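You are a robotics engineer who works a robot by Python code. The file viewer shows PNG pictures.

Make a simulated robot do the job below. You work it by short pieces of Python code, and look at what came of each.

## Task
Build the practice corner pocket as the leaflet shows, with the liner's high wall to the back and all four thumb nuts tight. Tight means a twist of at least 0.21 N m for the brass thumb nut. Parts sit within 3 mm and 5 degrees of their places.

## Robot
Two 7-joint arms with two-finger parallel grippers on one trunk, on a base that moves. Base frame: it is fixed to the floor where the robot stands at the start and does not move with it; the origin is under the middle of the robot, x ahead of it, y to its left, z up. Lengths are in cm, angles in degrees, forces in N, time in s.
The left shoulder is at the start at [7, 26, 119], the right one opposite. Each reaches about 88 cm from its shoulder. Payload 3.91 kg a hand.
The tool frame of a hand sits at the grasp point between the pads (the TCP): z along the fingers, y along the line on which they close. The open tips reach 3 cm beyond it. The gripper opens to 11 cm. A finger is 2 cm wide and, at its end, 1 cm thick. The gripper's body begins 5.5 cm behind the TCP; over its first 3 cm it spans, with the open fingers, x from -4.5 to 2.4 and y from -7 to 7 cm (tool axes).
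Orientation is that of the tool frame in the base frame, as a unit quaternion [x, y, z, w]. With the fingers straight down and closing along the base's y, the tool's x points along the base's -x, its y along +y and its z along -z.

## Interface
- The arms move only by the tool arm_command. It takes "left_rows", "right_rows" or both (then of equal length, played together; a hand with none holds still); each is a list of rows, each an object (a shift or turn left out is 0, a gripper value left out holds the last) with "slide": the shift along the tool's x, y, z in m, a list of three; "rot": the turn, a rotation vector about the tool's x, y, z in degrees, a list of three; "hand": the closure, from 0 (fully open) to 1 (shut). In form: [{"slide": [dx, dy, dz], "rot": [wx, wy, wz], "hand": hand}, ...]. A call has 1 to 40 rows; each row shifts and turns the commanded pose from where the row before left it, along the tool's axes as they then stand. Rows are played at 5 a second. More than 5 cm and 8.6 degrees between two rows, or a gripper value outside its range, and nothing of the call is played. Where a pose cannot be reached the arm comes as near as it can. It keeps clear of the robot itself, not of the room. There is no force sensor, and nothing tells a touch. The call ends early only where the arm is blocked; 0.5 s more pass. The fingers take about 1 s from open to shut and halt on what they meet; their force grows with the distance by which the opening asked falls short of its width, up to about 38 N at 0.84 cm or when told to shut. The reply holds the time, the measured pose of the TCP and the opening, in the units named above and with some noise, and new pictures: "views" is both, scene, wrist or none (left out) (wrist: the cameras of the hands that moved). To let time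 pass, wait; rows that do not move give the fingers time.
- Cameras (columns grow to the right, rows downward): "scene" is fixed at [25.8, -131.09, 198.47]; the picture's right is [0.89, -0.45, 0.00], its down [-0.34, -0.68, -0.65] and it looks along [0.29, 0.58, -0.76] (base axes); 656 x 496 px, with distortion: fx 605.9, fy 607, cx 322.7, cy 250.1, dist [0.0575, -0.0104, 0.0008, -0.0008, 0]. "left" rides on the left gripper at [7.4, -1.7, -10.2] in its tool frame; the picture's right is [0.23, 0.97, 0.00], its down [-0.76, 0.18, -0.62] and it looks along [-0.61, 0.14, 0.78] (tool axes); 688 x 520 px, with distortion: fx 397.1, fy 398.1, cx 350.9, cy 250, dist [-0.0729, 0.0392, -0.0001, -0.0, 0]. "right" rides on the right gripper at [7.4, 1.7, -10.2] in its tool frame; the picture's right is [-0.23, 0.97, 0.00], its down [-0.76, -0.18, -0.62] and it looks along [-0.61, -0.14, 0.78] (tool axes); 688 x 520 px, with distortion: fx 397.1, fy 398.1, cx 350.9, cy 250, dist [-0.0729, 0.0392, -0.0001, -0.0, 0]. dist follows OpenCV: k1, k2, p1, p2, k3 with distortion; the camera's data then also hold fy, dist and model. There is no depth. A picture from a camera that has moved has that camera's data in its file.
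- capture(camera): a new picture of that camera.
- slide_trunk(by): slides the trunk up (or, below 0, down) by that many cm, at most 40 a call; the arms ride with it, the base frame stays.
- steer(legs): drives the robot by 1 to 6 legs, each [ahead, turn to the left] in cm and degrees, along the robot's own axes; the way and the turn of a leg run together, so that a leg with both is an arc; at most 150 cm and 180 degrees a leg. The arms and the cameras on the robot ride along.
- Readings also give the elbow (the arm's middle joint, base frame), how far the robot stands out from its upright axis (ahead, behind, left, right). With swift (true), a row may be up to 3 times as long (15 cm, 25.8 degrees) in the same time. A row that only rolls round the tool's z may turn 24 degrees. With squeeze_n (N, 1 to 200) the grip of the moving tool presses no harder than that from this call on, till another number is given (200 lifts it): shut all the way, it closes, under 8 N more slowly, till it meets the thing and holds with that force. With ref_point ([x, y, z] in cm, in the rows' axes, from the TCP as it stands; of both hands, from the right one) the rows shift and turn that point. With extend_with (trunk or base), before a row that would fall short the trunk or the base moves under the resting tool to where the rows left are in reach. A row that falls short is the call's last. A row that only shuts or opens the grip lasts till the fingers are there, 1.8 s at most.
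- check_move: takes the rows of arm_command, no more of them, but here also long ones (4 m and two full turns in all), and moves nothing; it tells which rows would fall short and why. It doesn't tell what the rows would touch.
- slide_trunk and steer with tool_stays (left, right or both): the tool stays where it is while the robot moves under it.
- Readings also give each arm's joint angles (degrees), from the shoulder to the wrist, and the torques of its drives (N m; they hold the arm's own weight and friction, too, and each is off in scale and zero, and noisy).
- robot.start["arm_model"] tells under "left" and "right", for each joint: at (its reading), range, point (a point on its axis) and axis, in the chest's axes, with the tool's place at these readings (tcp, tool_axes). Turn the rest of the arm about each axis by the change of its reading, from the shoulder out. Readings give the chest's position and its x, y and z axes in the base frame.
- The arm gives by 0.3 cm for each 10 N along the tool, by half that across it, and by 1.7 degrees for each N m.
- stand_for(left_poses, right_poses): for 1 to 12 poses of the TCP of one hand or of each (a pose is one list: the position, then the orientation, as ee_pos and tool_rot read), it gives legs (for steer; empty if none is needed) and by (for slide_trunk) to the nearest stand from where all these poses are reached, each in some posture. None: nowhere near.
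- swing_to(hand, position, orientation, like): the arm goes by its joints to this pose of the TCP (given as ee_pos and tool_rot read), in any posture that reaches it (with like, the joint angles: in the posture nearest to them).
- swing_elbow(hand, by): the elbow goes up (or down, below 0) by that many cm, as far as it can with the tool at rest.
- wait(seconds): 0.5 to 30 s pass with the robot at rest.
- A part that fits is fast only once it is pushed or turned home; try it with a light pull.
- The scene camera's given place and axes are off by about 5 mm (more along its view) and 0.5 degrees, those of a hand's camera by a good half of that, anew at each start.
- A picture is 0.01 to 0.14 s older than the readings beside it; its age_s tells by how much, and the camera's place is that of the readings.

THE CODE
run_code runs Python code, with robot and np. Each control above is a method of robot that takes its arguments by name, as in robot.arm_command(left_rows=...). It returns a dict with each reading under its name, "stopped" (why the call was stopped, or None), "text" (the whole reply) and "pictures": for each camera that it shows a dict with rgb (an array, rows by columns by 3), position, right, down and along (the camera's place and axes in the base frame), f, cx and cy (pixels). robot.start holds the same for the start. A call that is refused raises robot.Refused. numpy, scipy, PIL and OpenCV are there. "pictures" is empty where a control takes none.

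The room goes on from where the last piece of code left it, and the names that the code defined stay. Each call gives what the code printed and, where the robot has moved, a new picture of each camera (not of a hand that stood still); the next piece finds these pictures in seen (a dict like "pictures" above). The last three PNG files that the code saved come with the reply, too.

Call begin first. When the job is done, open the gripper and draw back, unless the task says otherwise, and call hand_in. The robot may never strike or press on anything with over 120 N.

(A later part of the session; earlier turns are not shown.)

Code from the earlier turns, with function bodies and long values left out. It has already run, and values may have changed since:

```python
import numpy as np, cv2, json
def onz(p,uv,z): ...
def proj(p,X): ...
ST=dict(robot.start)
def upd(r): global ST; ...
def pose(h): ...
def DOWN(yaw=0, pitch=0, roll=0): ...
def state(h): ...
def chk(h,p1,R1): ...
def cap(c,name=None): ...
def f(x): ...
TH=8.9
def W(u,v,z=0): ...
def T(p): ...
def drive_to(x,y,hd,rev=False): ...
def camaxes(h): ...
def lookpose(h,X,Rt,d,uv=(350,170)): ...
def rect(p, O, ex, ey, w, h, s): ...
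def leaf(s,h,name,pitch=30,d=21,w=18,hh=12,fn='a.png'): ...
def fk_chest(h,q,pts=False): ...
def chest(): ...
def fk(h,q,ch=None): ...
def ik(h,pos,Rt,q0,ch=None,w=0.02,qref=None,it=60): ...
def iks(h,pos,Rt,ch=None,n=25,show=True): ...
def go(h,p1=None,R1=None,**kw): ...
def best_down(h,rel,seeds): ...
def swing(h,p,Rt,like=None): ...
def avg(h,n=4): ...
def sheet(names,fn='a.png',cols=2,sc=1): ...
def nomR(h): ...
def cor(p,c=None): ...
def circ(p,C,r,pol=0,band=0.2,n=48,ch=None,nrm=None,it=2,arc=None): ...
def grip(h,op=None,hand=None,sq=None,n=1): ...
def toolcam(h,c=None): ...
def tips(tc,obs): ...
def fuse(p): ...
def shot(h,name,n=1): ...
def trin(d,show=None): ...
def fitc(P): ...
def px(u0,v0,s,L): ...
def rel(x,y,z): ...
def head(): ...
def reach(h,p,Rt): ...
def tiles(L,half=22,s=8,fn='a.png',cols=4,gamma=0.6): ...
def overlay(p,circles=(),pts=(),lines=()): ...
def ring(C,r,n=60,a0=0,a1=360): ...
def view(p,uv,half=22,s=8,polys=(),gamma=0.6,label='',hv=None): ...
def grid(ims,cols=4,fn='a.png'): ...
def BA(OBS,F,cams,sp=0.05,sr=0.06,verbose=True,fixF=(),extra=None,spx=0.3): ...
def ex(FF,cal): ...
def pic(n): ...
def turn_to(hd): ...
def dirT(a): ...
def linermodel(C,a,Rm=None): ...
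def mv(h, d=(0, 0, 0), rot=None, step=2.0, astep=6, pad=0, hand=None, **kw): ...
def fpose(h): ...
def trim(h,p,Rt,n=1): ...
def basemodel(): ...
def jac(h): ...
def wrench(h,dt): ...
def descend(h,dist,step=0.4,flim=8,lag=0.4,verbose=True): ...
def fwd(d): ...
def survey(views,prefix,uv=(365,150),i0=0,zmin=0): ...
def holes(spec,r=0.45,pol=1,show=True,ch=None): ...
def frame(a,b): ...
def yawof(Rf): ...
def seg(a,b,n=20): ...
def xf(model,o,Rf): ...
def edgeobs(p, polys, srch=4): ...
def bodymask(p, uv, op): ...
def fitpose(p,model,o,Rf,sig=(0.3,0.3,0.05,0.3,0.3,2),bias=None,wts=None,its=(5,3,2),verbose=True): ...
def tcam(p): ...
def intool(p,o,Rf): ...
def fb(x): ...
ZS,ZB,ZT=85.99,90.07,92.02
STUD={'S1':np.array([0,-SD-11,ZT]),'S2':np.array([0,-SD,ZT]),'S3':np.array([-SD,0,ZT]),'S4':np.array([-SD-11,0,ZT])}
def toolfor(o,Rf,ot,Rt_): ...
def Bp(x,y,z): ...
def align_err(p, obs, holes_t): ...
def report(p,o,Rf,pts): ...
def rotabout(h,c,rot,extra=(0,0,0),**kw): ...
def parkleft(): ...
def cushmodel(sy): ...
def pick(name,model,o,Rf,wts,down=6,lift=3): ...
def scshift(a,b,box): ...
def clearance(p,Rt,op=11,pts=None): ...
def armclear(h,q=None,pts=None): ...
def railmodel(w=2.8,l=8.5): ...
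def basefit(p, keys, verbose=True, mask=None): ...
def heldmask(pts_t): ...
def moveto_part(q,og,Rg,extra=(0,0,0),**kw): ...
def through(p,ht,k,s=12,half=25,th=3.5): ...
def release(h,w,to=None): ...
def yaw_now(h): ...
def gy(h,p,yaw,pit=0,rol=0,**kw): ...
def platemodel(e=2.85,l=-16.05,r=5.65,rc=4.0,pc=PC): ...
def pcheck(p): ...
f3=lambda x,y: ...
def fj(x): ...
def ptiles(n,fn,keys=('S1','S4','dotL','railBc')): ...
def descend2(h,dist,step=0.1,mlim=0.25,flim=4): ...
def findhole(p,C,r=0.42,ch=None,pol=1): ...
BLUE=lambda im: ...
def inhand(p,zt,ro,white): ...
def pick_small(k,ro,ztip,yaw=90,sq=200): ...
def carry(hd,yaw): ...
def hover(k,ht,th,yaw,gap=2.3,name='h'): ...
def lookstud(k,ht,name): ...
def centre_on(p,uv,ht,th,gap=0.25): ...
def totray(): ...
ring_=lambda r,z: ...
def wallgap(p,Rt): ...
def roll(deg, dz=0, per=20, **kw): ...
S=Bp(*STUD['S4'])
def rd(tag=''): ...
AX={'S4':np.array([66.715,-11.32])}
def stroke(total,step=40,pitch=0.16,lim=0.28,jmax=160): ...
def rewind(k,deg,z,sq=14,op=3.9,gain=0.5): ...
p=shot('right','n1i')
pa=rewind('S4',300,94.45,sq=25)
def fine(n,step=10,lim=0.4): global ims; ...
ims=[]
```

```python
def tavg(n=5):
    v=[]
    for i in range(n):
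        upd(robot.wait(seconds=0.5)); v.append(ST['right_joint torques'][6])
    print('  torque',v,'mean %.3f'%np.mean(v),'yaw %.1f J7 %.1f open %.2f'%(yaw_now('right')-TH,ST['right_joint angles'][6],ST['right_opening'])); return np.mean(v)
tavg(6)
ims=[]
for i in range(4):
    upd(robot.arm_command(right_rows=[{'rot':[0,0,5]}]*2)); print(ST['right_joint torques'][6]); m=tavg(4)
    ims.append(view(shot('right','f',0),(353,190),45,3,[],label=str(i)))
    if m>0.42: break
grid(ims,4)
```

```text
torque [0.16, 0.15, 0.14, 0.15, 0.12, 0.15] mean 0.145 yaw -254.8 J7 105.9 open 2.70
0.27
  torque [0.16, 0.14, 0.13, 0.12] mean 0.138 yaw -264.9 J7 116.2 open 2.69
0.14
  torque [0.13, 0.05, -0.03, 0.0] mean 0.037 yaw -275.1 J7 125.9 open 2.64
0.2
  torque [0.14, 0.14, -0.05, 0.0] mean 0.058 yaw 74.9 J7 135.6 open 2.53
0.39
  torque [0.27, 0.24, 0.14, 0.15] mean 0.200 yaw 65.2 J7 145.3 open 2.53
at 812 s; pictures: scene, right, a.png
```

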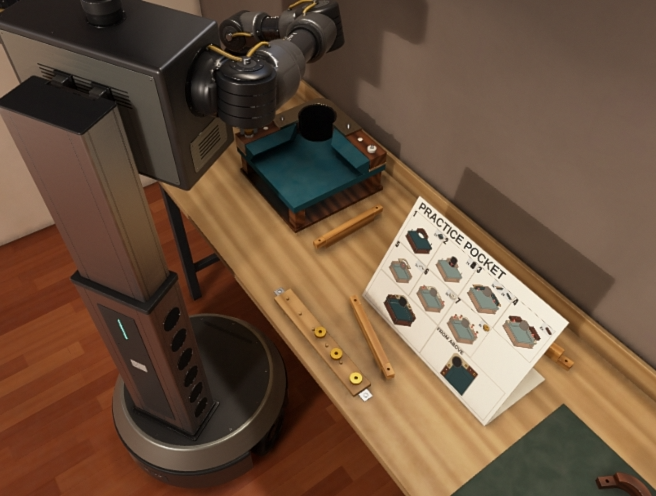

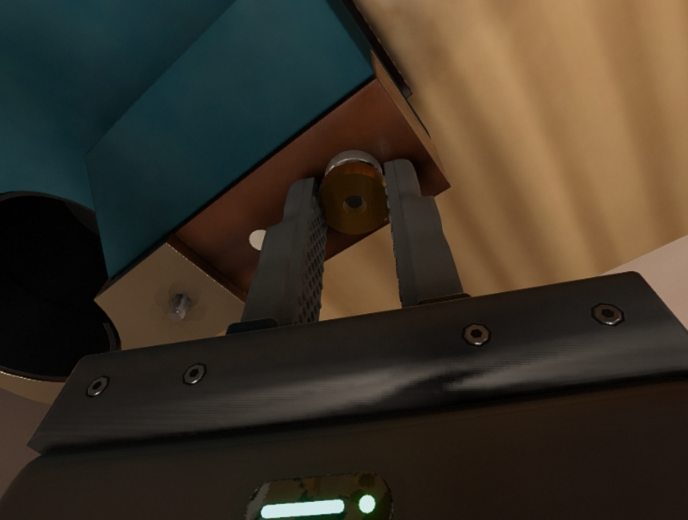

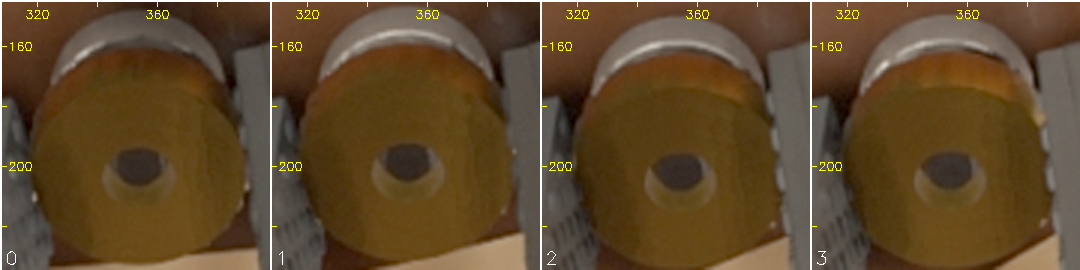

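```python
pa=rewind('S4',135,94.35,sq=200)
ims=[]
for i in range(6):
    upd(robot.arm_command(right_rows=[{'rot':[0,0,6]}])); a=ST['right_joint torques'][6]
    ims.append(view(shot('right','f',0),(353,190),45,3,[],label=str(i))); rd(str(i))
    if a>0.47: break
tavg(3)
grid(ims,6)
```

```text
recentre [ 0.033  0.005 -0.073] [-0.009  0.05   0.047]
regripped t 819.4 yaw -160.1 J7 17.6 tq7 -0.04 z 94.40 uv [ 66.694 -11.254] F [ 0.3  2.8 -3.5] open 2.53
0 t 820.0 yaw -165.2 J7 22.4 tq7 0.40 z 94.43 uv [ 66.728 -11.358] F [ 1.4 -1.3 -1.9] open 2.53
1 t 820.6 yaw -171.1 J7 27.8 tq7 0.42 z 94.38 uv [ 66.7   -11.309] F [ 2.   0.9 -1.7] open 2.53
2 t 821.1 yaw -177.4 J7 33.6 tq7 0.45 z 94.40 uv [ 66.725 -11.324] F [ 2.5  0.  -2.9] open 2.53
3 t 821.7 yaw -183.3 J7 38.9 tq7 0.47 z 94.38 uv [ 66.749 -11.345] F [ 1.9  0.5 -3.1] open 2.53
4 t 822.3 yaw -189.4 J7 44.5 tq7 0.45 z 94.39 uv [ 66.702 -11.361] F [ 0.3  1.7 -3.3] open 2.53
5 t 822.9 yaw -195.2 J7 49.9 tq7 0.51 z 94.40 uv [ 66.731 -11.371] F [ 2.7  0.5 -3.5] open 2.53
  torque [0.33, 0.23, 0.16] mean 0.240 yaw -195.7 J7 50.4 open 2.53
at 824 s; pictures: scene, right, a.png
```

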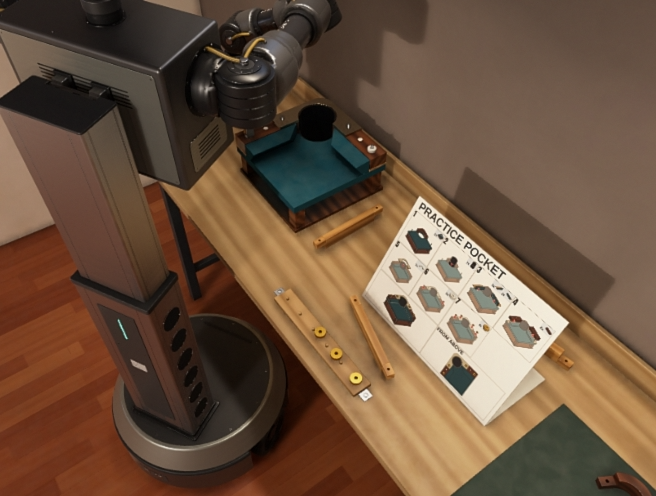

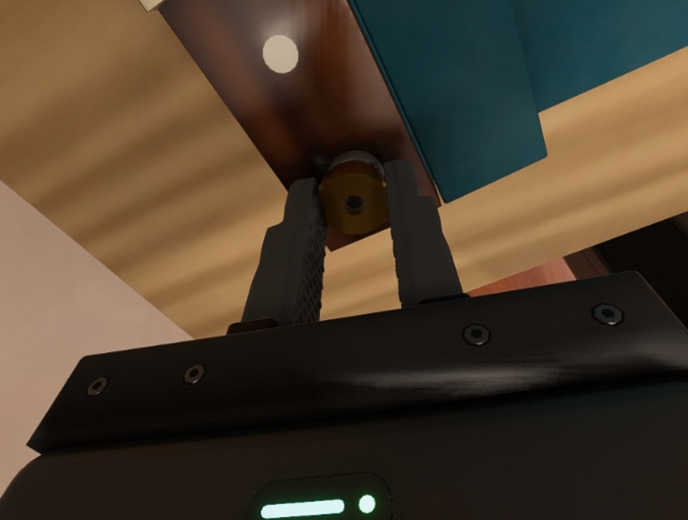

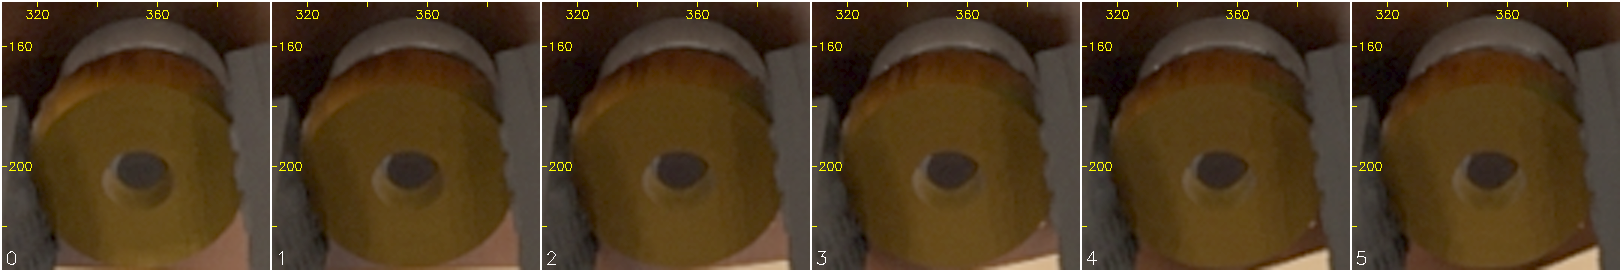

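```python
upd(robot.arm_command(right_rows=[{'hand':1-o/11} for o in (2.3,2.8,3.9,3.9,3.9)]))
mv('right',[0,0,6],step=1.5)
p=shot('right','n1done')
grid([view(p,proj(p,Bp(*STUD['S4']))[0],50,5,[])],1,'b.png')
state('right')
```

```text
right t 827.7 pos [ 67.67  -0.77 100.4 ] yaw 173.23 z-axis [-0.002  0.    -1.   ] open 3.91 J [93.0, -2.2, -112.9, 98.2, -66.6, -0.3, 54.3] elb [81.48, -17.59, 136.4]
at 828 s; pictures: scene, right, b.png
```

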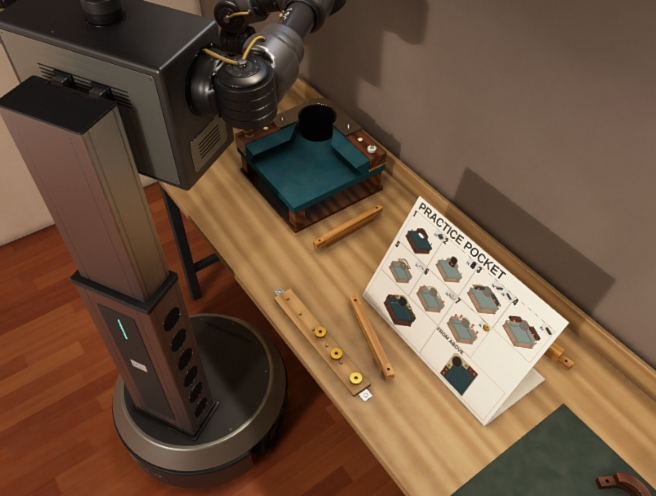

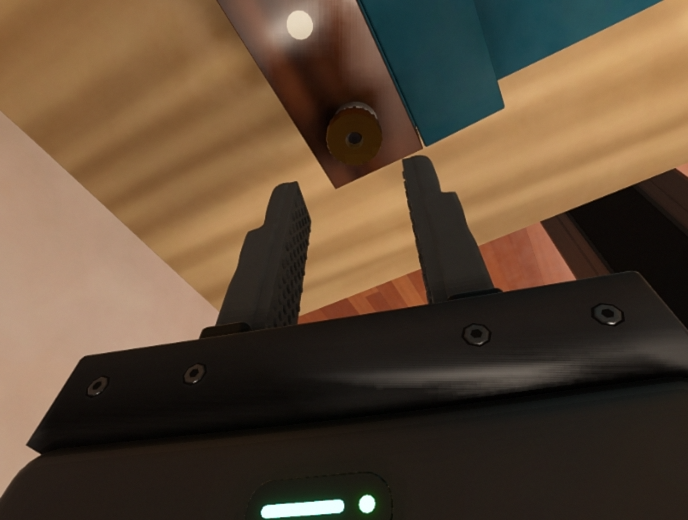

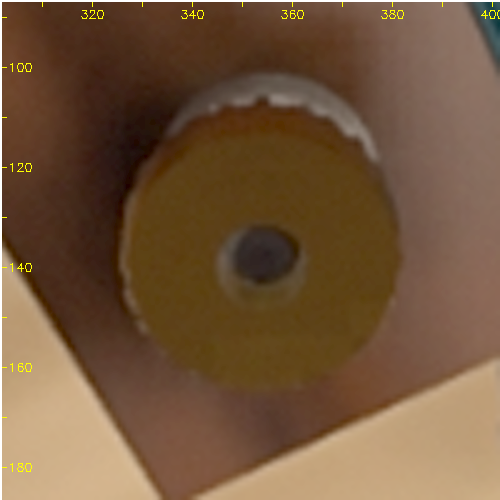

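```python
totray()
ht=pick_small('n2',1.35,77.5)
```

```text
base [ 28.114 -32.157] -28.1
trim [-0.044 -0.047  0.019] [0.017 0.158 0.211]
  seen [-0.103 -0.019  0.   ] q 1.00
  last step [ 0.091  0.017 -0.615]
  F [ 0.4  0.5 -0.6] top in tool z 1.91 (planned 2.07)
  opening 2.68
  in hand: hole [ 0.022 -0.01   1.991] r 0.42 q 0.96
  opening 2.68
at 841 s; pictures: scene, right, left, c.png
```

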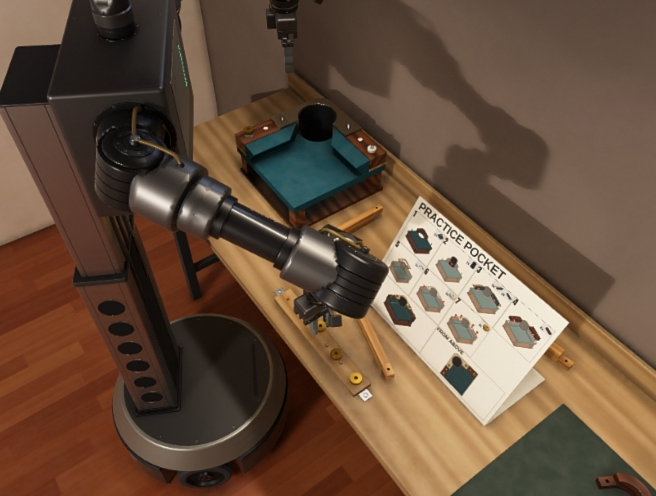

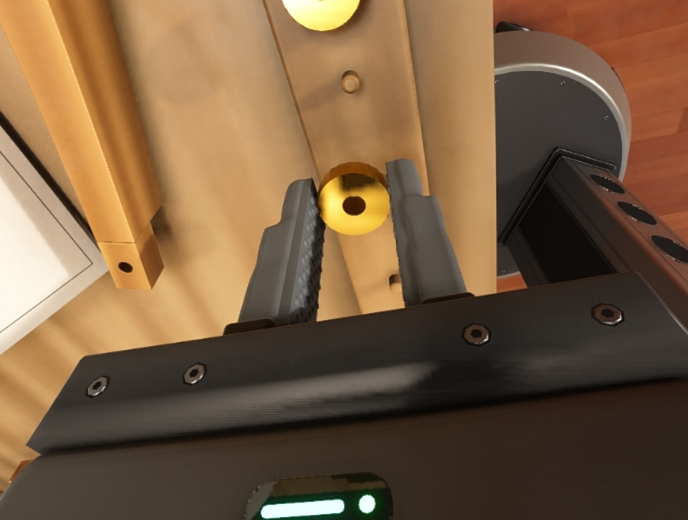

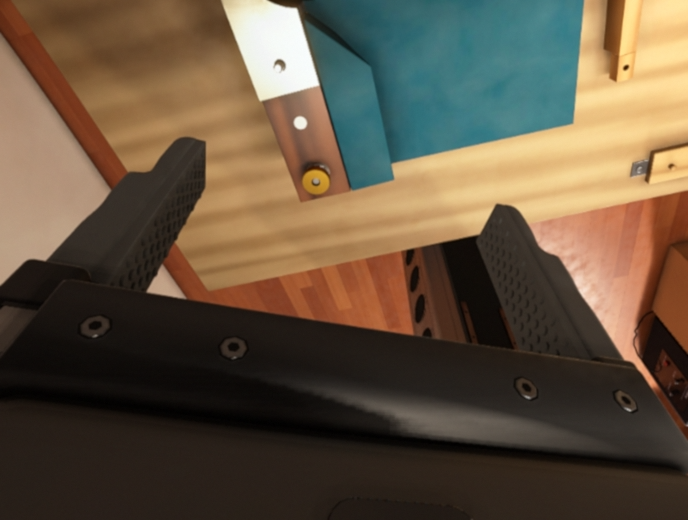

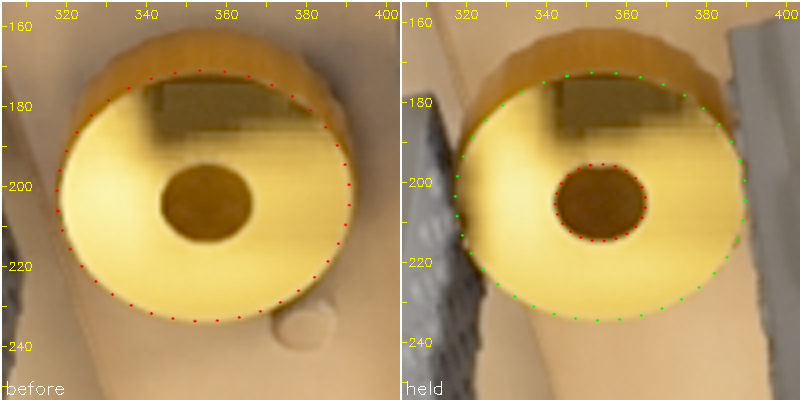

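```python
carry(30,150)
p=hover('S3',ht,1.5,150,gap=3.2,name='hn2a')
state('right')
d=ST['right_joint angles'][6]+140
print('wind back',d); roll(-d); state('right')
y=yaw_now('right'); Rt=DOWN(y); S=Bp(*STUD['S3']); trim('right',S+[0,0,3.2+1.5]-Rt.apply(ht),Rt)
p=lookstud('S3',ht,'hn2')
```

```text
base [ 27.94  -32.231] 29.5
[ 77.677 -11.466  98.711] (array([  91.,    5., -114.,   82.,  -67.,    4.,   48.]), np.float64(0.0), 17)
trim [-0.101  0.093 -0.906] [ 0.09  -0.314 -0.391]
stud predicted px [351.881 149.121] hole - stud [-0.094 -0.016  4.764]
right t 850.3 pos [78.45  0.66 98.73] yaw 158.68 z-axis [-0.001  0.004 -1.   ] open 2.68 J [91.4, 4.7, -115.0, 82.9, -65.2, 4.3, 48.8] elb [84.43, -20.11, 134.48]
wind back 188.8
right t 852.8 pos [78.51  0.72 98.82] yaw -12.52 z-axis [ 0.     0.002 -1.   ] open 2.68 J [98.9, 0.6, -129.1, 85.6, -51.6, 11.5, -132.8] elb [82.8, -18.46, 139.03]
trim [ 0.017 -0.023 -0.123] [-0.137  0.065  0.038]
stud predicted px [351.892 151.676] hole - stud [0.033 0.037 4.635]
at 854 s; pictures: scene, right, left, a.png
```

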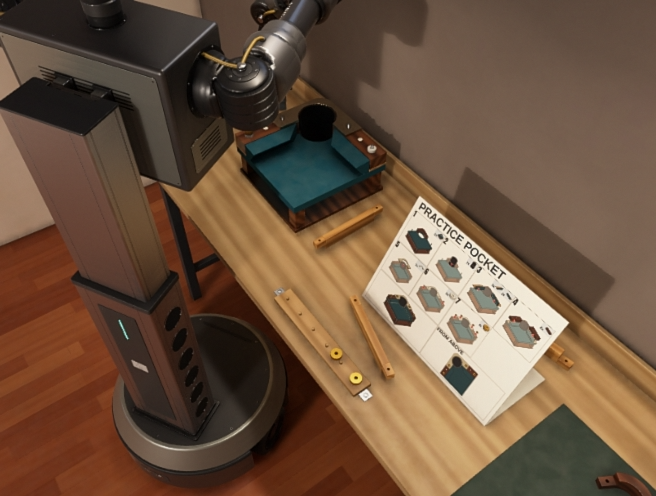

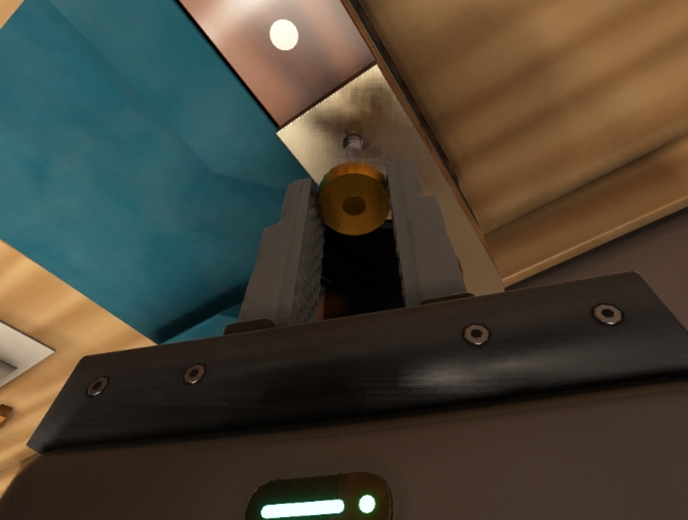

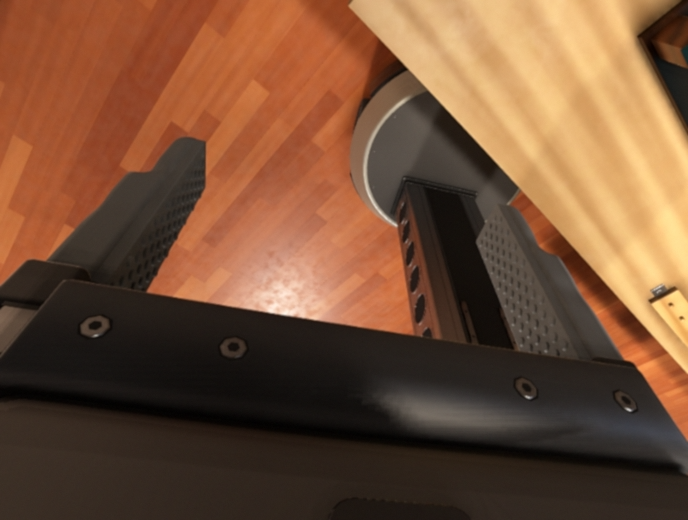

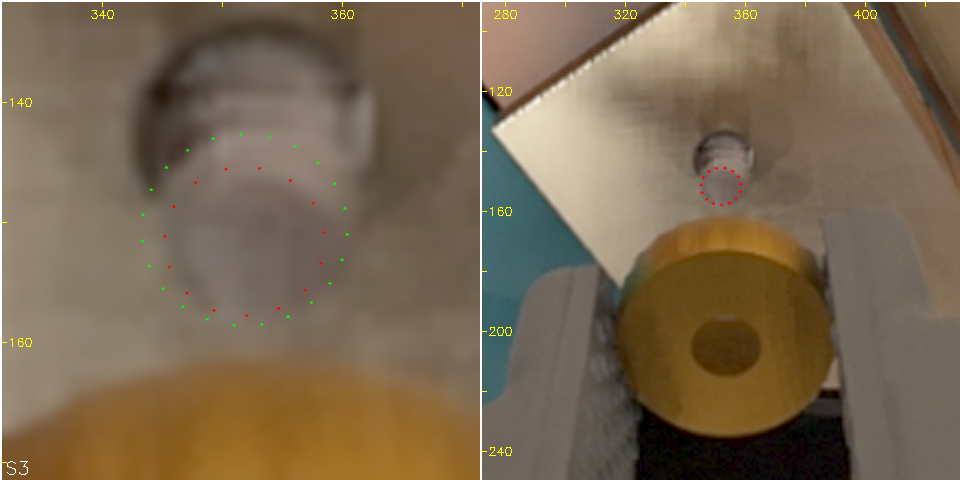

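```python
centre_on(p,(352.8,152.6),ht,1.5)
print('stud by picture',T(onz(p,(352.8,152.6),ZT)))
tq0=np.array(ST['right_joint torques'])
descend('right',1.3,step=0.13,flim=5,lag=0.2)
rd()
p=shot('right','n2d')
grid([view(p,(352,185),50,5,[ring(S,.31,16)])],1)
```

```text
move [ 0.027 -0.03  -2.885]
bottom of part - stud [-0.02  -0.089  0.236]
stud by picture [ 77.763 -11.46   92.02 ]
  z 95.55 lag -0.06 uv [ 77.758 -11.494] F [0. 0. 0.]
  z 95.46 lag -0.02 uv [ 77.64  -11.556] F [ 0.  -0.2  0.1]
  z 95.32 lag -0.04 uv [ 77.707 -11.589] F [ 0.3  0.4 -0.2]
  z 95.32 lag 0.09 uv [ 77.714 -11.579] F [-0.7 -1.1  1.8]
  z 95.12 lag 0.03 uv [ 77.651 -11.492] F [ 0.6  1.  -0.9]
  z 94.95 lag -0.01 uv [ 77.719 -11.553] F [0.9 2.4 0.5]
  z 94.89 lag 0.05 uv [ 77.697 -11.491] F [ 0.1 -1.2  0.3]
  z 94.81 lag 0.10 uv [ 77.739 -11.491] F [0.1 0.9 1.8]
  z 94.81 lag 0.23 uv [ 77.736 -11.497] F [0.8 1.6 6.6]
  contact
 t 859.7 yaw -21.5 J7 -135.9 tq7 0.00 z 94.81 uv [ 77.736 -11.497] F [0.7 0.6 6.8] open 2.68
at 860 s; pictures: scene, right, a.png
```

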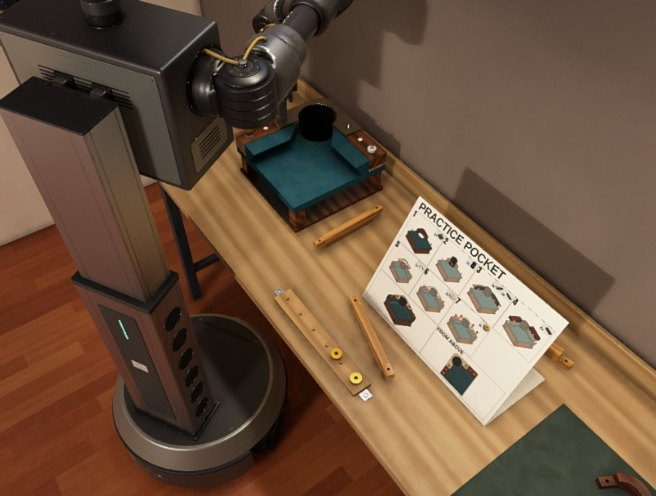

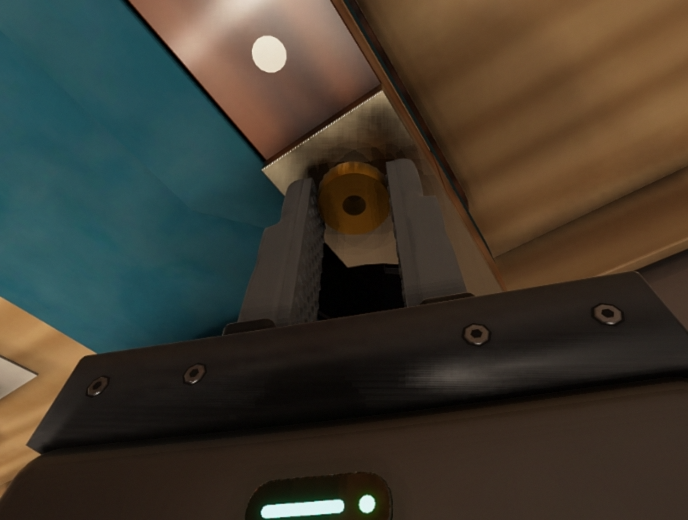

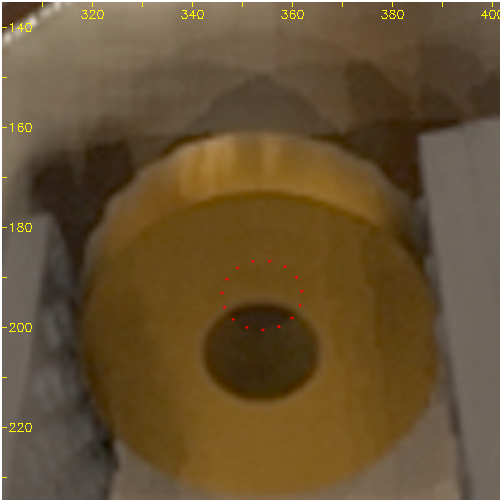

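```python
def stroke(total,step=40,pitch=0.125,lim=0.28,jmax=160):
    done=0; UV=[]
    while done<total-1e-6:
        s=min(step,total-done,jmax-ST['right_joint angles'][6])
        if s<5: break
        roll(s,pitch*s/360); done+=s; t7=rd('%3d'%done); UV.append(T(fpose('right')[0])[:2])
        if abs(t7)>lim: print('torque rises'); break
    print('mean uv',np.mean(UV,0))
    return done,np.mean(UV,0)
dn,uv=stroke(290,pitch=0.05)
AX['S3']=uv; TOT=dn
p=shot('right','n2e')
grid([view(p,(352,185),50,5,[ring(S,.31,16)])],1)
```

```text
40 t 861.2 yaw -61.2 J7 -100.7 tq7 0.09 z 94.79 uv [ 77.805 -11.522] F [3.2 0.6 4.6] open 2.68
 80 t 862.2 yaw -101.3 J7 -64.7 tq7 0.12 z 94.79 uv [ 77.812 -11.555] F [2.  2.4 2.5] open 2.68
120 t 863.3 yaw -141.4 J7 -28.2 tq7 0.11 z 94.80 uv [ 77.712 -11.612] F [5.2 3.8 0.6] open 2.68
160 t 864.4 yaw -181.2 J7 11.7 tq7 0.08 z 94.81 uv [ 77.681 -11.485] F [4.7 5.3 1.2] open 2.68
200 t 865.4 yaw -221.1 J7 51.4 tq7 0.11 z 94.77 uv [ 77.641 -11.449] F [3.8 3.8 1.4] open 2.68
240 t 866.4 yaw -261.2 J7 91.5 tq7 0.14 z 94.72 uv [ 77.711 -11.442] F [ 5.8  4.6 -0.2] open 2.68
280 t 867.5 yaw 58.7 J7 131.4 tq7 0.05 z 94.74 uv [ 77.707 -11.467] F [ 6.2  6.7 -1.6] open 2.68
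290 t 868.1 yaw 48.7 J7 140.6 tq7 0.08 z 94.78 uv [ 77.686 -11.479] F [ 5.8  5.3 -0. ] open 2.68
mean uv [ 77.719 -11.501]
at 869 s; pictures: scene, right, a.png
```

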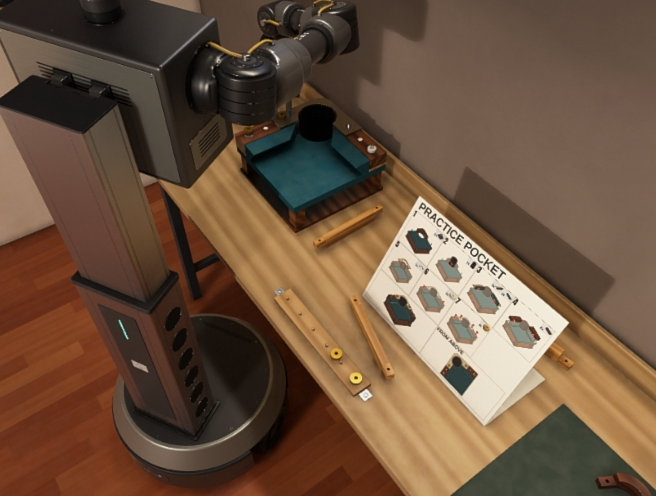

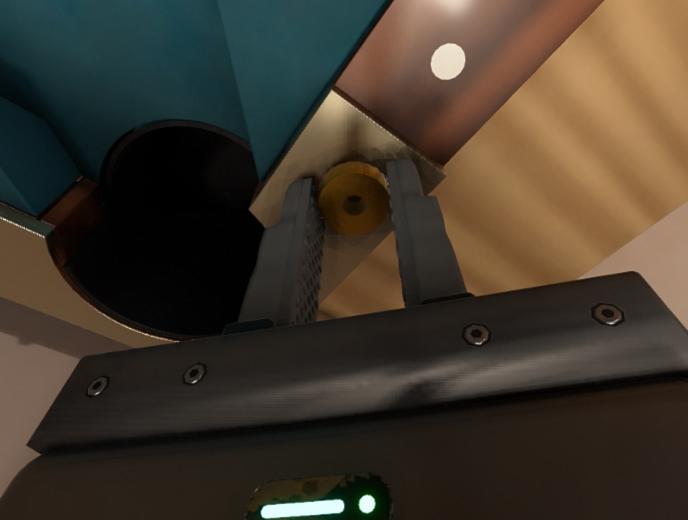

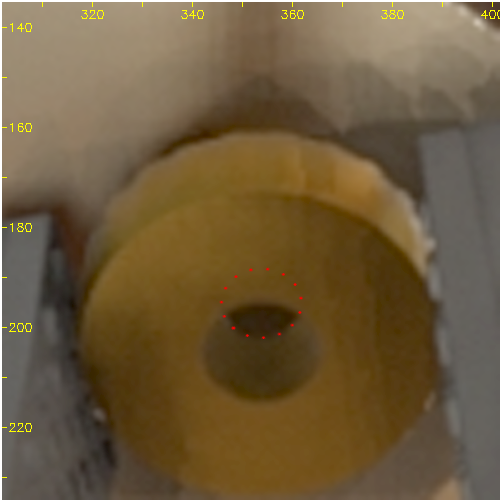

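```python
zt=lambda tot:92.82-0.125*tot/360+2.05
pa=rewind('S3',285,zt(TOT),sq=200)
dn,uv=stroke(290,step=58); TOT+=dn
w=ST['right_opening']; print('TOT',TOT,'open',w)
pb=rewind('S3',270 if w<2.58 else 285,zt(TOT),sq=200)
dn,uv=stroke(290,step=58); TOT+=dn; print('TOT',TOT)
p=shot('right','n2f')
grid([view(q,(352,185),50,4,[ring(S,.31,16)]) for q in (pa,pb,p)],3)
```

```text
recentre [0.08  0.055 0.231] [-0.009  0.074 -0.007]
regripped t 875.5 yaw -26.6 J7 -131.2 tq7 0.06 z 94.73 uv [ 77.886 -11.511] F [ 0.1 -2.2  0.5] open 2.6
 58 t 876.8 yaw -84.5 J7 -80.0 tq7 0.14 z 94.66 uv [ 77.655 -11.516] F [ 0.9 -2.2 -2. ] open 2.58
116 t 877.9 yaw -142.5 J7 -27.6 tq7 0.07 z 94.74 uv [ 77.538 -11.546] F [ 1.   1.9 -2.8] open 2.58
174 t 879.2 yaw -200.7 J7 30.4 tq7 0.08 z 94.75 uv [ 77.628 -11.495] F [ 0.7  2.9 -3.9] open 2.61
232 t 880.5 yaw -258.9 J7 88.5 tq7 0.11 z 94.68 uv [ 77.719 -11.408] F [ 4.   7.4 -3.7] open 2.61
290 t 882.1 yaw 43.3 J7 144.5 tq7 -0.02 z 94.71 uv [ 77.796 -11.463] F [ 4.8  5.9 -3.5] open 2.6
mean uv [ 77.667 -11.486]
TOT 580 open 2.6
  recentre [-0.012 -0.037 -0.043] [0.088 0.095 0.035]
regripped t 888.9 yaw -31.4 J7 -127.4 tq7 0.11 z 94.70 uv [ 77.887 -11.464] F [ 1.2 -0.1 -1.3] open 2.57
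 58 t 890.2 yaw -89.6 J7 -75.8 tq7 0.13 z 94.64 uv [ 77.693 -11.688] F [ 0.7 -0.3 -2.3] open 2.5
116 t 891.4 yaw -147.6 J7 -23.0 tq7 0.05 z 94.55 uv [ 77.565 -11.595] F [ 1.8  1.1 -1.4] open 2.5
174 t 892.6 yaw -205.3 J7 35.4 tq7 0.10 z 94.63 uv [ 77.519 -11.348] F [ 2.4  4.  -2.9] open 2.5
232 t 893.8 yaw -263.6 J7 92.5 tq7 0.13 z 94.66 uv [ 77.676 -11.279] F [ 3.6  4.6 -1.9] open 2.5
290 t 895.0 yaw 38.6 J7 148.7 tq7 0.09 z 94.54 uv [ 77.844 -11.453] F [ 8.   7.1 -2.1] open 2.5
mean uv [ 77.659 -11.473]
TOT 870
at 896 s; pictures: scene, right, a.png
```

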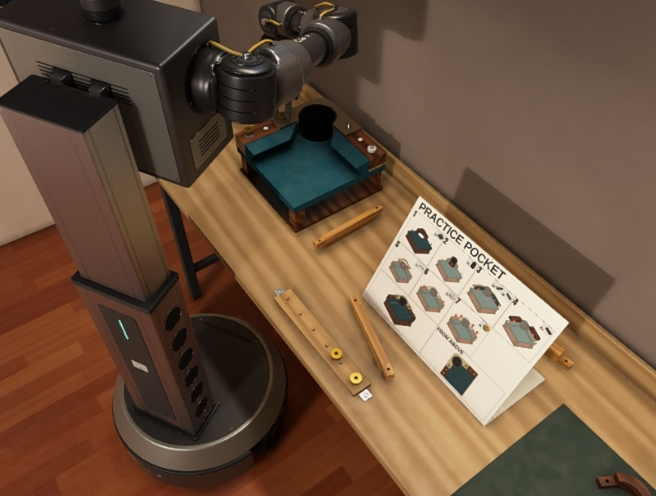

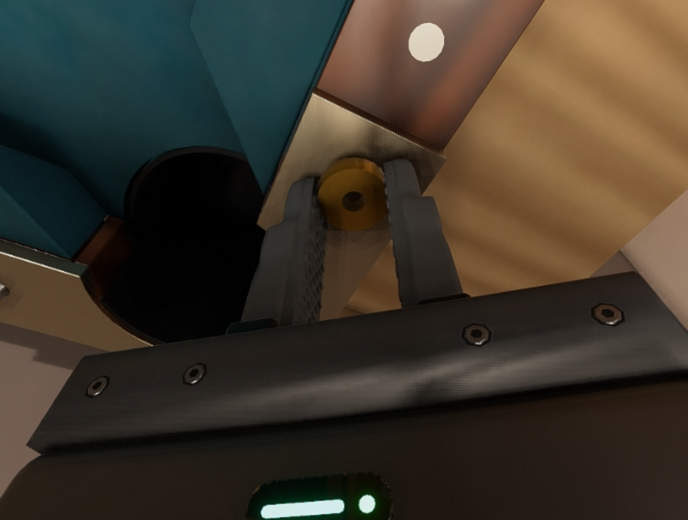

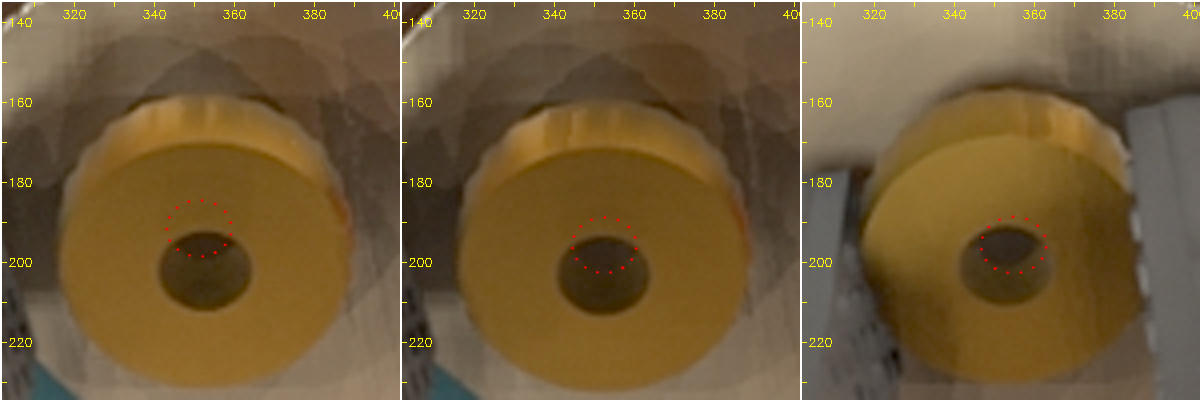

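```python
AX['S3']=np.array([77.66,-11.48])
pa=rewind('S3',270,zt(TOT),sq=200)
dn,uv=stroke(270,step=45); TOT+=dn; print('TOT',TOT)
pb=rewind('S3',270,zt(TOT),sq=200)
dn,uv=stroke(270,step=20,lim=0.3); TOT+=dn; print('TOT',TOT)
p=shot('right','n2g')
grid([view(q,(352,185),50,4,[ring(S,.31,16)]) for q in (pa,pb,p)],3)
```

```text
recentre [-0.05   0.044  0.043] [-0.046  0.064 -0.023]
regripped t 902.2 yaw -51.5 J7 -107.6 tq7 0.06 z 94.60 uv [ 77.705 -11.406] F [ 0.4 -0.9 -0.1] open 2.5
 45 t 903.5 yaw -96.5 J7 -67.8 tq7 0.05 z 94.59 uv [ 77.674 -11.434] F [ 1.5 -0.3 -1.3] open 2.5
 90 t 904.6 yaw -141.3 J7 -27.6 tq7 0.07 z 94.58 uv [ 77.691 -11.386] F [ 4.1  1.5 -2.8] open 2.5
135 t 905.9 yaw -186.3 J7 16.1 tq7 0.08 z 94.53 uv [ 77.661 -11.452] F [ 5.8  2.3 -2. ] open 2.5
180 t 907.2 yaw -231.4 J7 60.4 tq7 0.07 z 94.46 uv [ 77.739 -11.449] F [ 4.1  1.8 -2.5] open 2.5
225 t 908.4 yaw -276.5 J7 105.1 tq7 0.11 z 94.47 uv [ 77.761 -11.457] F [ 5.   1.5 -3. ] open 2.5
270 t 909.7 yaw 38.4 J7 149.8 tq7 -0.05 z 94.48 uv [ 77.694 -11.455] F [ 5.3  3.2 -1.9] open 2.5
mean uv [ 77.703 -11.439]
TOT 1140
  recentre [-0.009  0.049  0.014] [-0.05   0.008 -0.032]
regripped t 917.8 yaw -51.6 J7 -105.8 tq7 0.07 z 94.52 uv [ 77.755 -11.564] F [ 0.1 -1.4 -0. ] open 2.47
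 20 t 918.6 yaw -71.5 J7 -88.5 tq7 0.04 z 94.46 uv [ 77.72  -11.531] F [ 0.8  0.4 -0.5] open 2.47
 40 t 919.2 yaw -91.4 J7 -70.9 tq7 0.10 z 94.55 uv [ 77.713 -11.54 ] F [ 1.6 -0.2 -1.4] open 2.47
 60 t 919.8 yaw -111.4 J7 -53.2 tq7 0.08 z 94.49 uv [ 77.762 -11.542] F [ 1.7 -1.1 -2.2] open 2.47
 80 t 920.5 yaw -131.7 J7 -35.1 tq7 0.08 z 94.50 uv [ 77.696 -11.525] F [ 2.3  1.1 -1.9] open 2.47
100 t 921.2 yaw -151.5 J7 -17.2 tq7 0.06 z 94.48 uv [ 77.684 -11.554] F [ 3.9  1.4 -2.1] open 2.47
120 t 921.9 yaw -171.5 J7 1.2 tq7 0.09 z 94.47 uv [ 77.668 -11.539] F [ 4.6  2.5 -2.3] open 2.47
140 t 922.6 yaw -191.5 J7 21.1 tq7 0.15 z 94.40 uv [ 77.643 -11.462] F [ 5.7  1.6 -2.8] open 2.47
160 t 923.2 yaw -211.5 J7 40.9 tq7 0.14 z 94.42 uv [ 77.724 -11.467] F [ 5.8  3.1 -3.4] open 2.47
180 t 923.8 yaw -231.7 J7 61.1 tq7 0.09 z 94.47 uv [ 77.757 -11.424] F [ 7.7  6.2 -3.5] open 2.47
200 t 924.6 yaw -251.4 J7 81.4 tq7 0.16 z 94.48 uv [ 77.717 -11.435] F [ 8.5  4.7 -2.3] open 2.47
220 t 925.3 yaw -271.4 J7 101.0 tq7 0.06 z 94.48 uv [ 77.714 -11.483] F [ 8.   3.7 -2.9] open 2.47
240 t 926.1 yaw 68.5 J7 121.5 tq7 0.08 z 94.44 uv [ 77.701 -11.472] F [ 7.9  4.5 -3.3] open 2.47
260 t 926.7 yaw 48.7 J7 139.4 tq7 0.01 z 94.47 uv [ 77.701 -11.448] F [ 4.8  3.2 -1.9] open 2.47
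270 t 927.3 yaw 38.5 J7 148.7 tq7 0.06 z 94.46 uv [ 77.723 -11.465] F [ 7.4  5.  -2.6] open 2.47
mean uv [ 77.709 -11.492]
TOT 1410
at 928 s; pictures: scene, a.png
```

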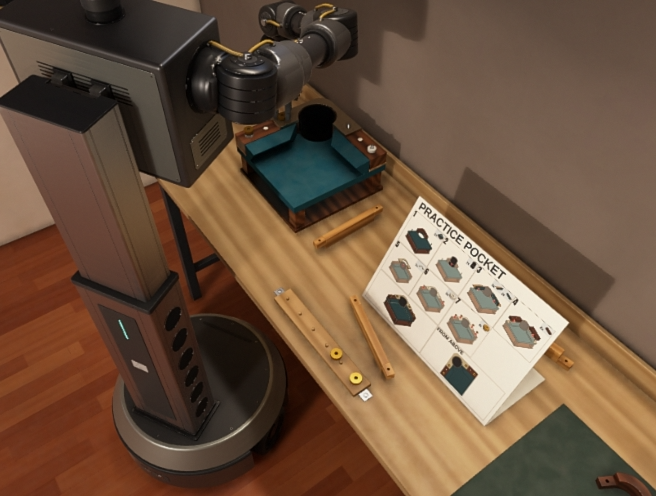

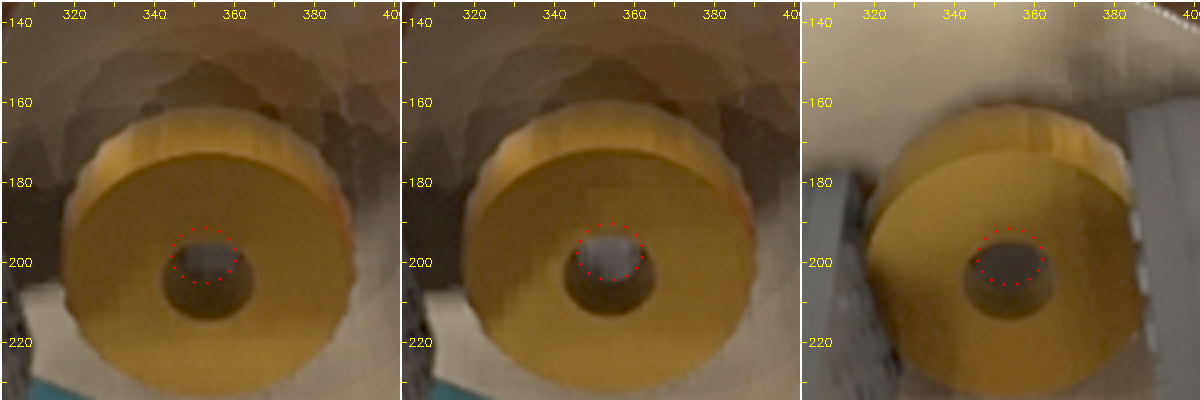

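```python
AX['S3']=np.array([77.70,-11.47])
def tighten(maxdeg,step=10,lim=0.46,jmax=160):
    done=0; v=[]
    while done+step<=maxdeg+1e-6 and ST['right_joint angles'][6]+step<jmax:
        r=upd(robot.arm_command(right_rows=[{'rot':[0,0,step]}])); done+=step
        a=ST['right_joint torques'][6]; v.append(a); print(done,'yaw %.1f J7 %.1f tq %.2f open %.2f z %.2f'%(yaw_now('right')-TH,ST['right_joint angles'][6],a,ST['right_opening'],ST['right_ee_pos'][2]))
        if r['stopped']: print(r['stopped']); break
        if (len(v)>1 and np.mean(v[-2:])>lim) or a>lim+0.1: print('tight'); return done,True
    return done,False
pa=rewind('S3',270,zt(TOT),sq=200)
dn,ok=tighten(270); TOT+=dn; print('TOT',TOT,ok)
p=shot('right','n2h')
grid([view(q,(352,185),50,4,[ring(S,.31,16)]) for q in (pa,p)],3)
```

```text
recentre [0.036 0.033 0.018] [0.028 0.057 0.021]
regripped t 934.3 yaw -51.4 J7 -107.7 tq7 0.06 z 94.33 uv [ 77.677 -11.457] F [-1.1 -1.7 -0.6] open 2.49
10 yaw -61.6 J7 -98.8 tq 0.11 open 2.49 z 94.32
20 yaw -71.6 J7 -90.2 tq 0.01 open 2.49 z 94.32
30 yaw -81.3 J7 -81.4 tq 0.16 open 2.49 z 94.32
40 yaw -91.2 J7 -72.7 tq 0.04 open 2.49 z 94.32
50 yaw -101.0 J7 -64.0 tq 0.22 open 2.49 z 94.38
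60 yaw -111.2 J7 -54.9 tq 0.28 open 2.49 z 94.38
70 yaw -120.9 J7 -46.1 tq 0.30 open 2.49 z 94.37
80 yaw -130.9 J7 -37.1 tq 0.34 open 2.49 z 94.37
90 yaw -140.8 J7 -28.1 tq 0.36 open 2.49 z 94.37
100 yaw -150.7 J7 -19.2 tq 0.44 open 2.49 z 94.37
110 yaw -160.9 J7 -10.0 tq 0.48 open 2.49 z 94.37
120 yaw -170.7 J7 -0.9 tq 0.46 open 2.49 z 94.35
tight
TOT 1530 True
at 943 s; pictures: scene, right, a.png
```

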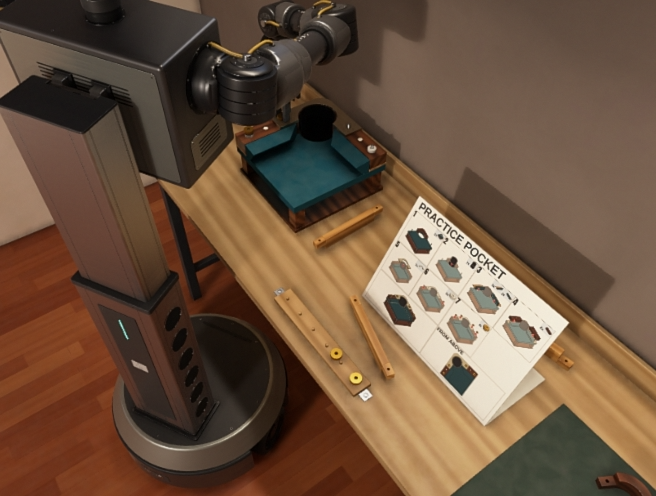

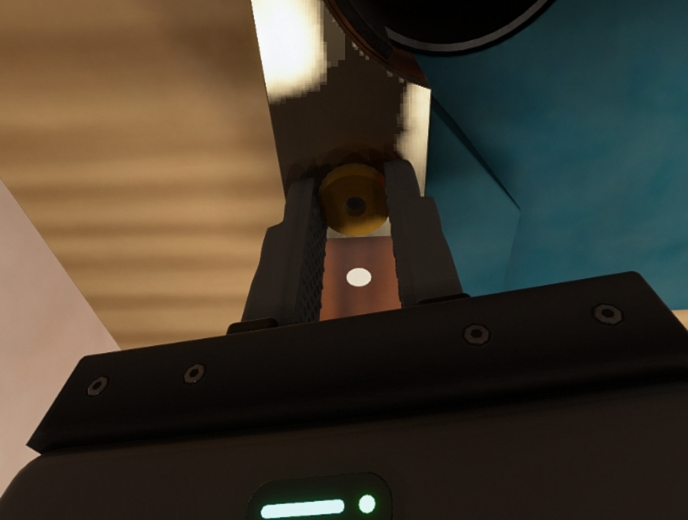

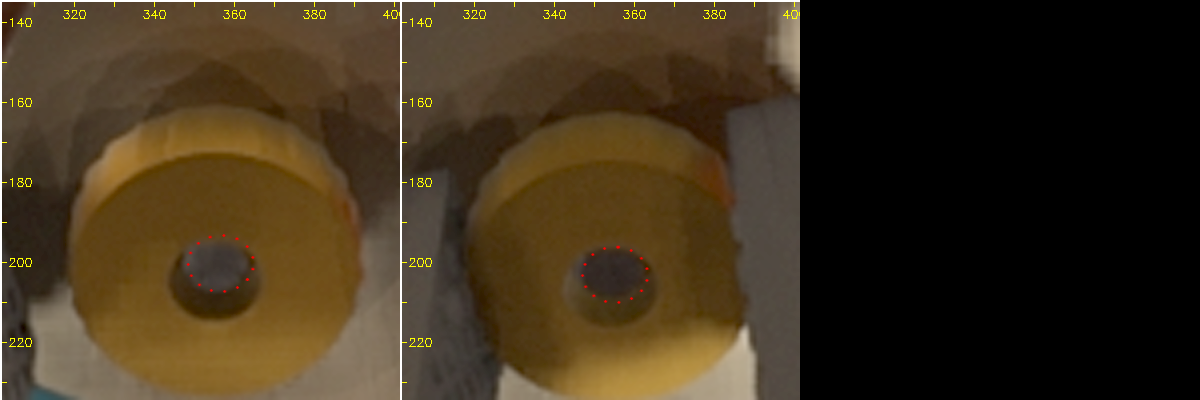

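```python
def letgo():
    w=ST['right_opening']; upd(robot.arm_command(right_rows=[{'hand':1-o/11} for o in (w-0.2,w+0.3,3.9,3.9,3.9)]))
letgo(); mv('right',[0,0,6],step=1.5)
for k in ('S2','S1'):
    S_=Bp(*STUD[k])+[0,0,2.5]
    print(k,[(y,round(float(wallgap(S_,DOWN(TH+y))),1)) for y in range(-120,150,15)])
    for y in (130,90,45,0,-15): print('   ',y,reach('right',S_,DOWN(TH+y)))
```

```text
S2 [(-120, 1.2), (-105, 2.1), (-90, 2.5), (-75, 1.6), (-60, 1.2), (-45, 1.4), (-30, 2.1), (-15, 3.3), (0, 5.0), (15, 3.3), (30, 2.1), (45, 1.4), (60, 1.2), (75, 1.6), (90, 2.5), (105, 2.1), (120, 2.2), (135, 2.2)]
    130 (array([  84.,   25., -110.,   74.,  -67.,    0.,   40.]), np.float64(0.0), 17)
    90 (array([  84.,   25., -110.,   74.,  -67.,    0.,   80.]), np.float64(0.0), 17)
    45 (array([  83.,   25., -107.,   74.,  -68.,   -1.,  124.]), np.float64(0.0), 16)
    0 (array([  97.,   17., -143.,   80.,  -40.,   14., -172.]), np.float64(0.79), 0)
    -15 (array([  92.,   21., -130.,   78.,  -52.,   10., -166.]), np.float64(0.0), 6)
S1 [(-120, 1.4), (-105, 2.3), (-90, 2.7), (-75, 1.8), (-60, 1.4), (-45, 1.5), (-30, 2.3), (-15, 3.5), (0, 5.2), (15, 3.5), (30, 2.3), (45, 1.5), (60, 1.4), (75, 1.8), (90, 2.7), (105, 2.3), (120, 2.4), (135, 2.3)]
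    130 (array([  83.,   42., -109.,   89.,  -67.,   -5.,   37.]), np.float64(0.0), 17)
    90 (array([  83.,   42., -109.,   89.,  -67.,   -5.,   77.]), np.float64(0.0), 17)
    45 (array([  82.,   42., -107.,   88.,  -67.,   -5.,  121.]), np.float64(0.0), 17)
    0 (array([ 101.,   30., -147.,   93.,  -37.,    7., -172.]), np.float64(5.21), 0)
    -15 (array([  93.,   38., -128.,   91.,  -53.,    2., -172.]), np.float64(0.07), 0)
at 946 s; pictures: scene, right
```

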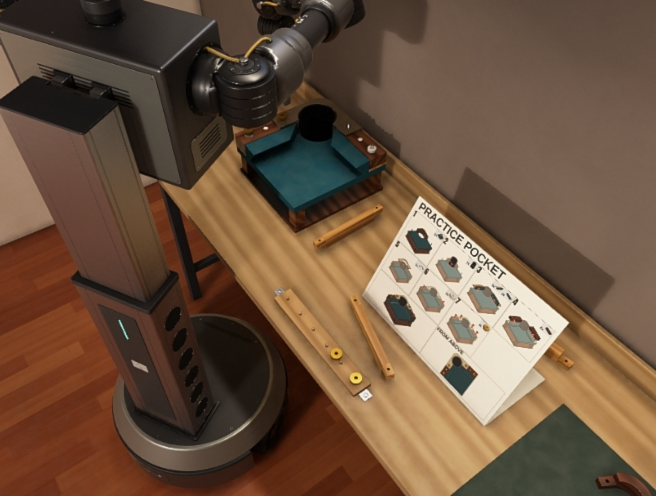

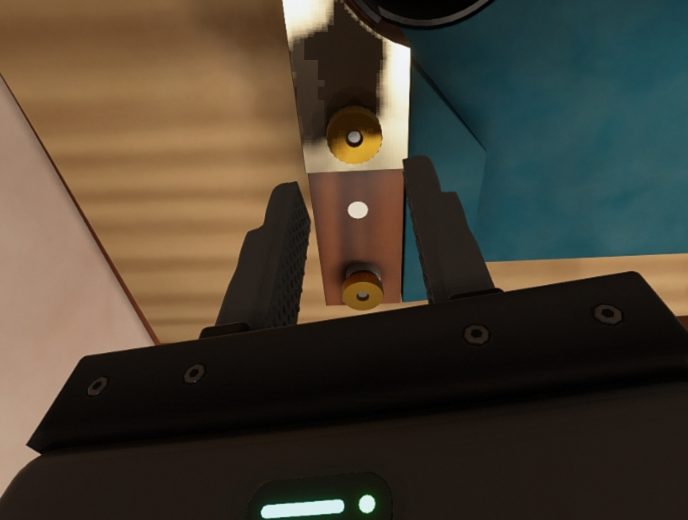

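```python
mv('right',W(-6,0,2))
totray()
ht=pick_small('n3',1.35,77.5)
```

```text
base [ 28.037 -32.388] -27.9
trim [ 0.008 -0.172  0.195] [-0.072 -0.291 -0.404]
  seen [0.044 0.071 0.   ] q 1.00
  last step [-0.037 -0.038 -0.476]
  F [-1.2 -1.7  1.6] top in tool z 2.02 (planned 2.03)
  opening 2.63
  in hand: hole [-0.005  0.002  2.028] r 0.42 q 1.00
  opening 2.63
at 962 s; pictures: scene, right, left, c.png
```

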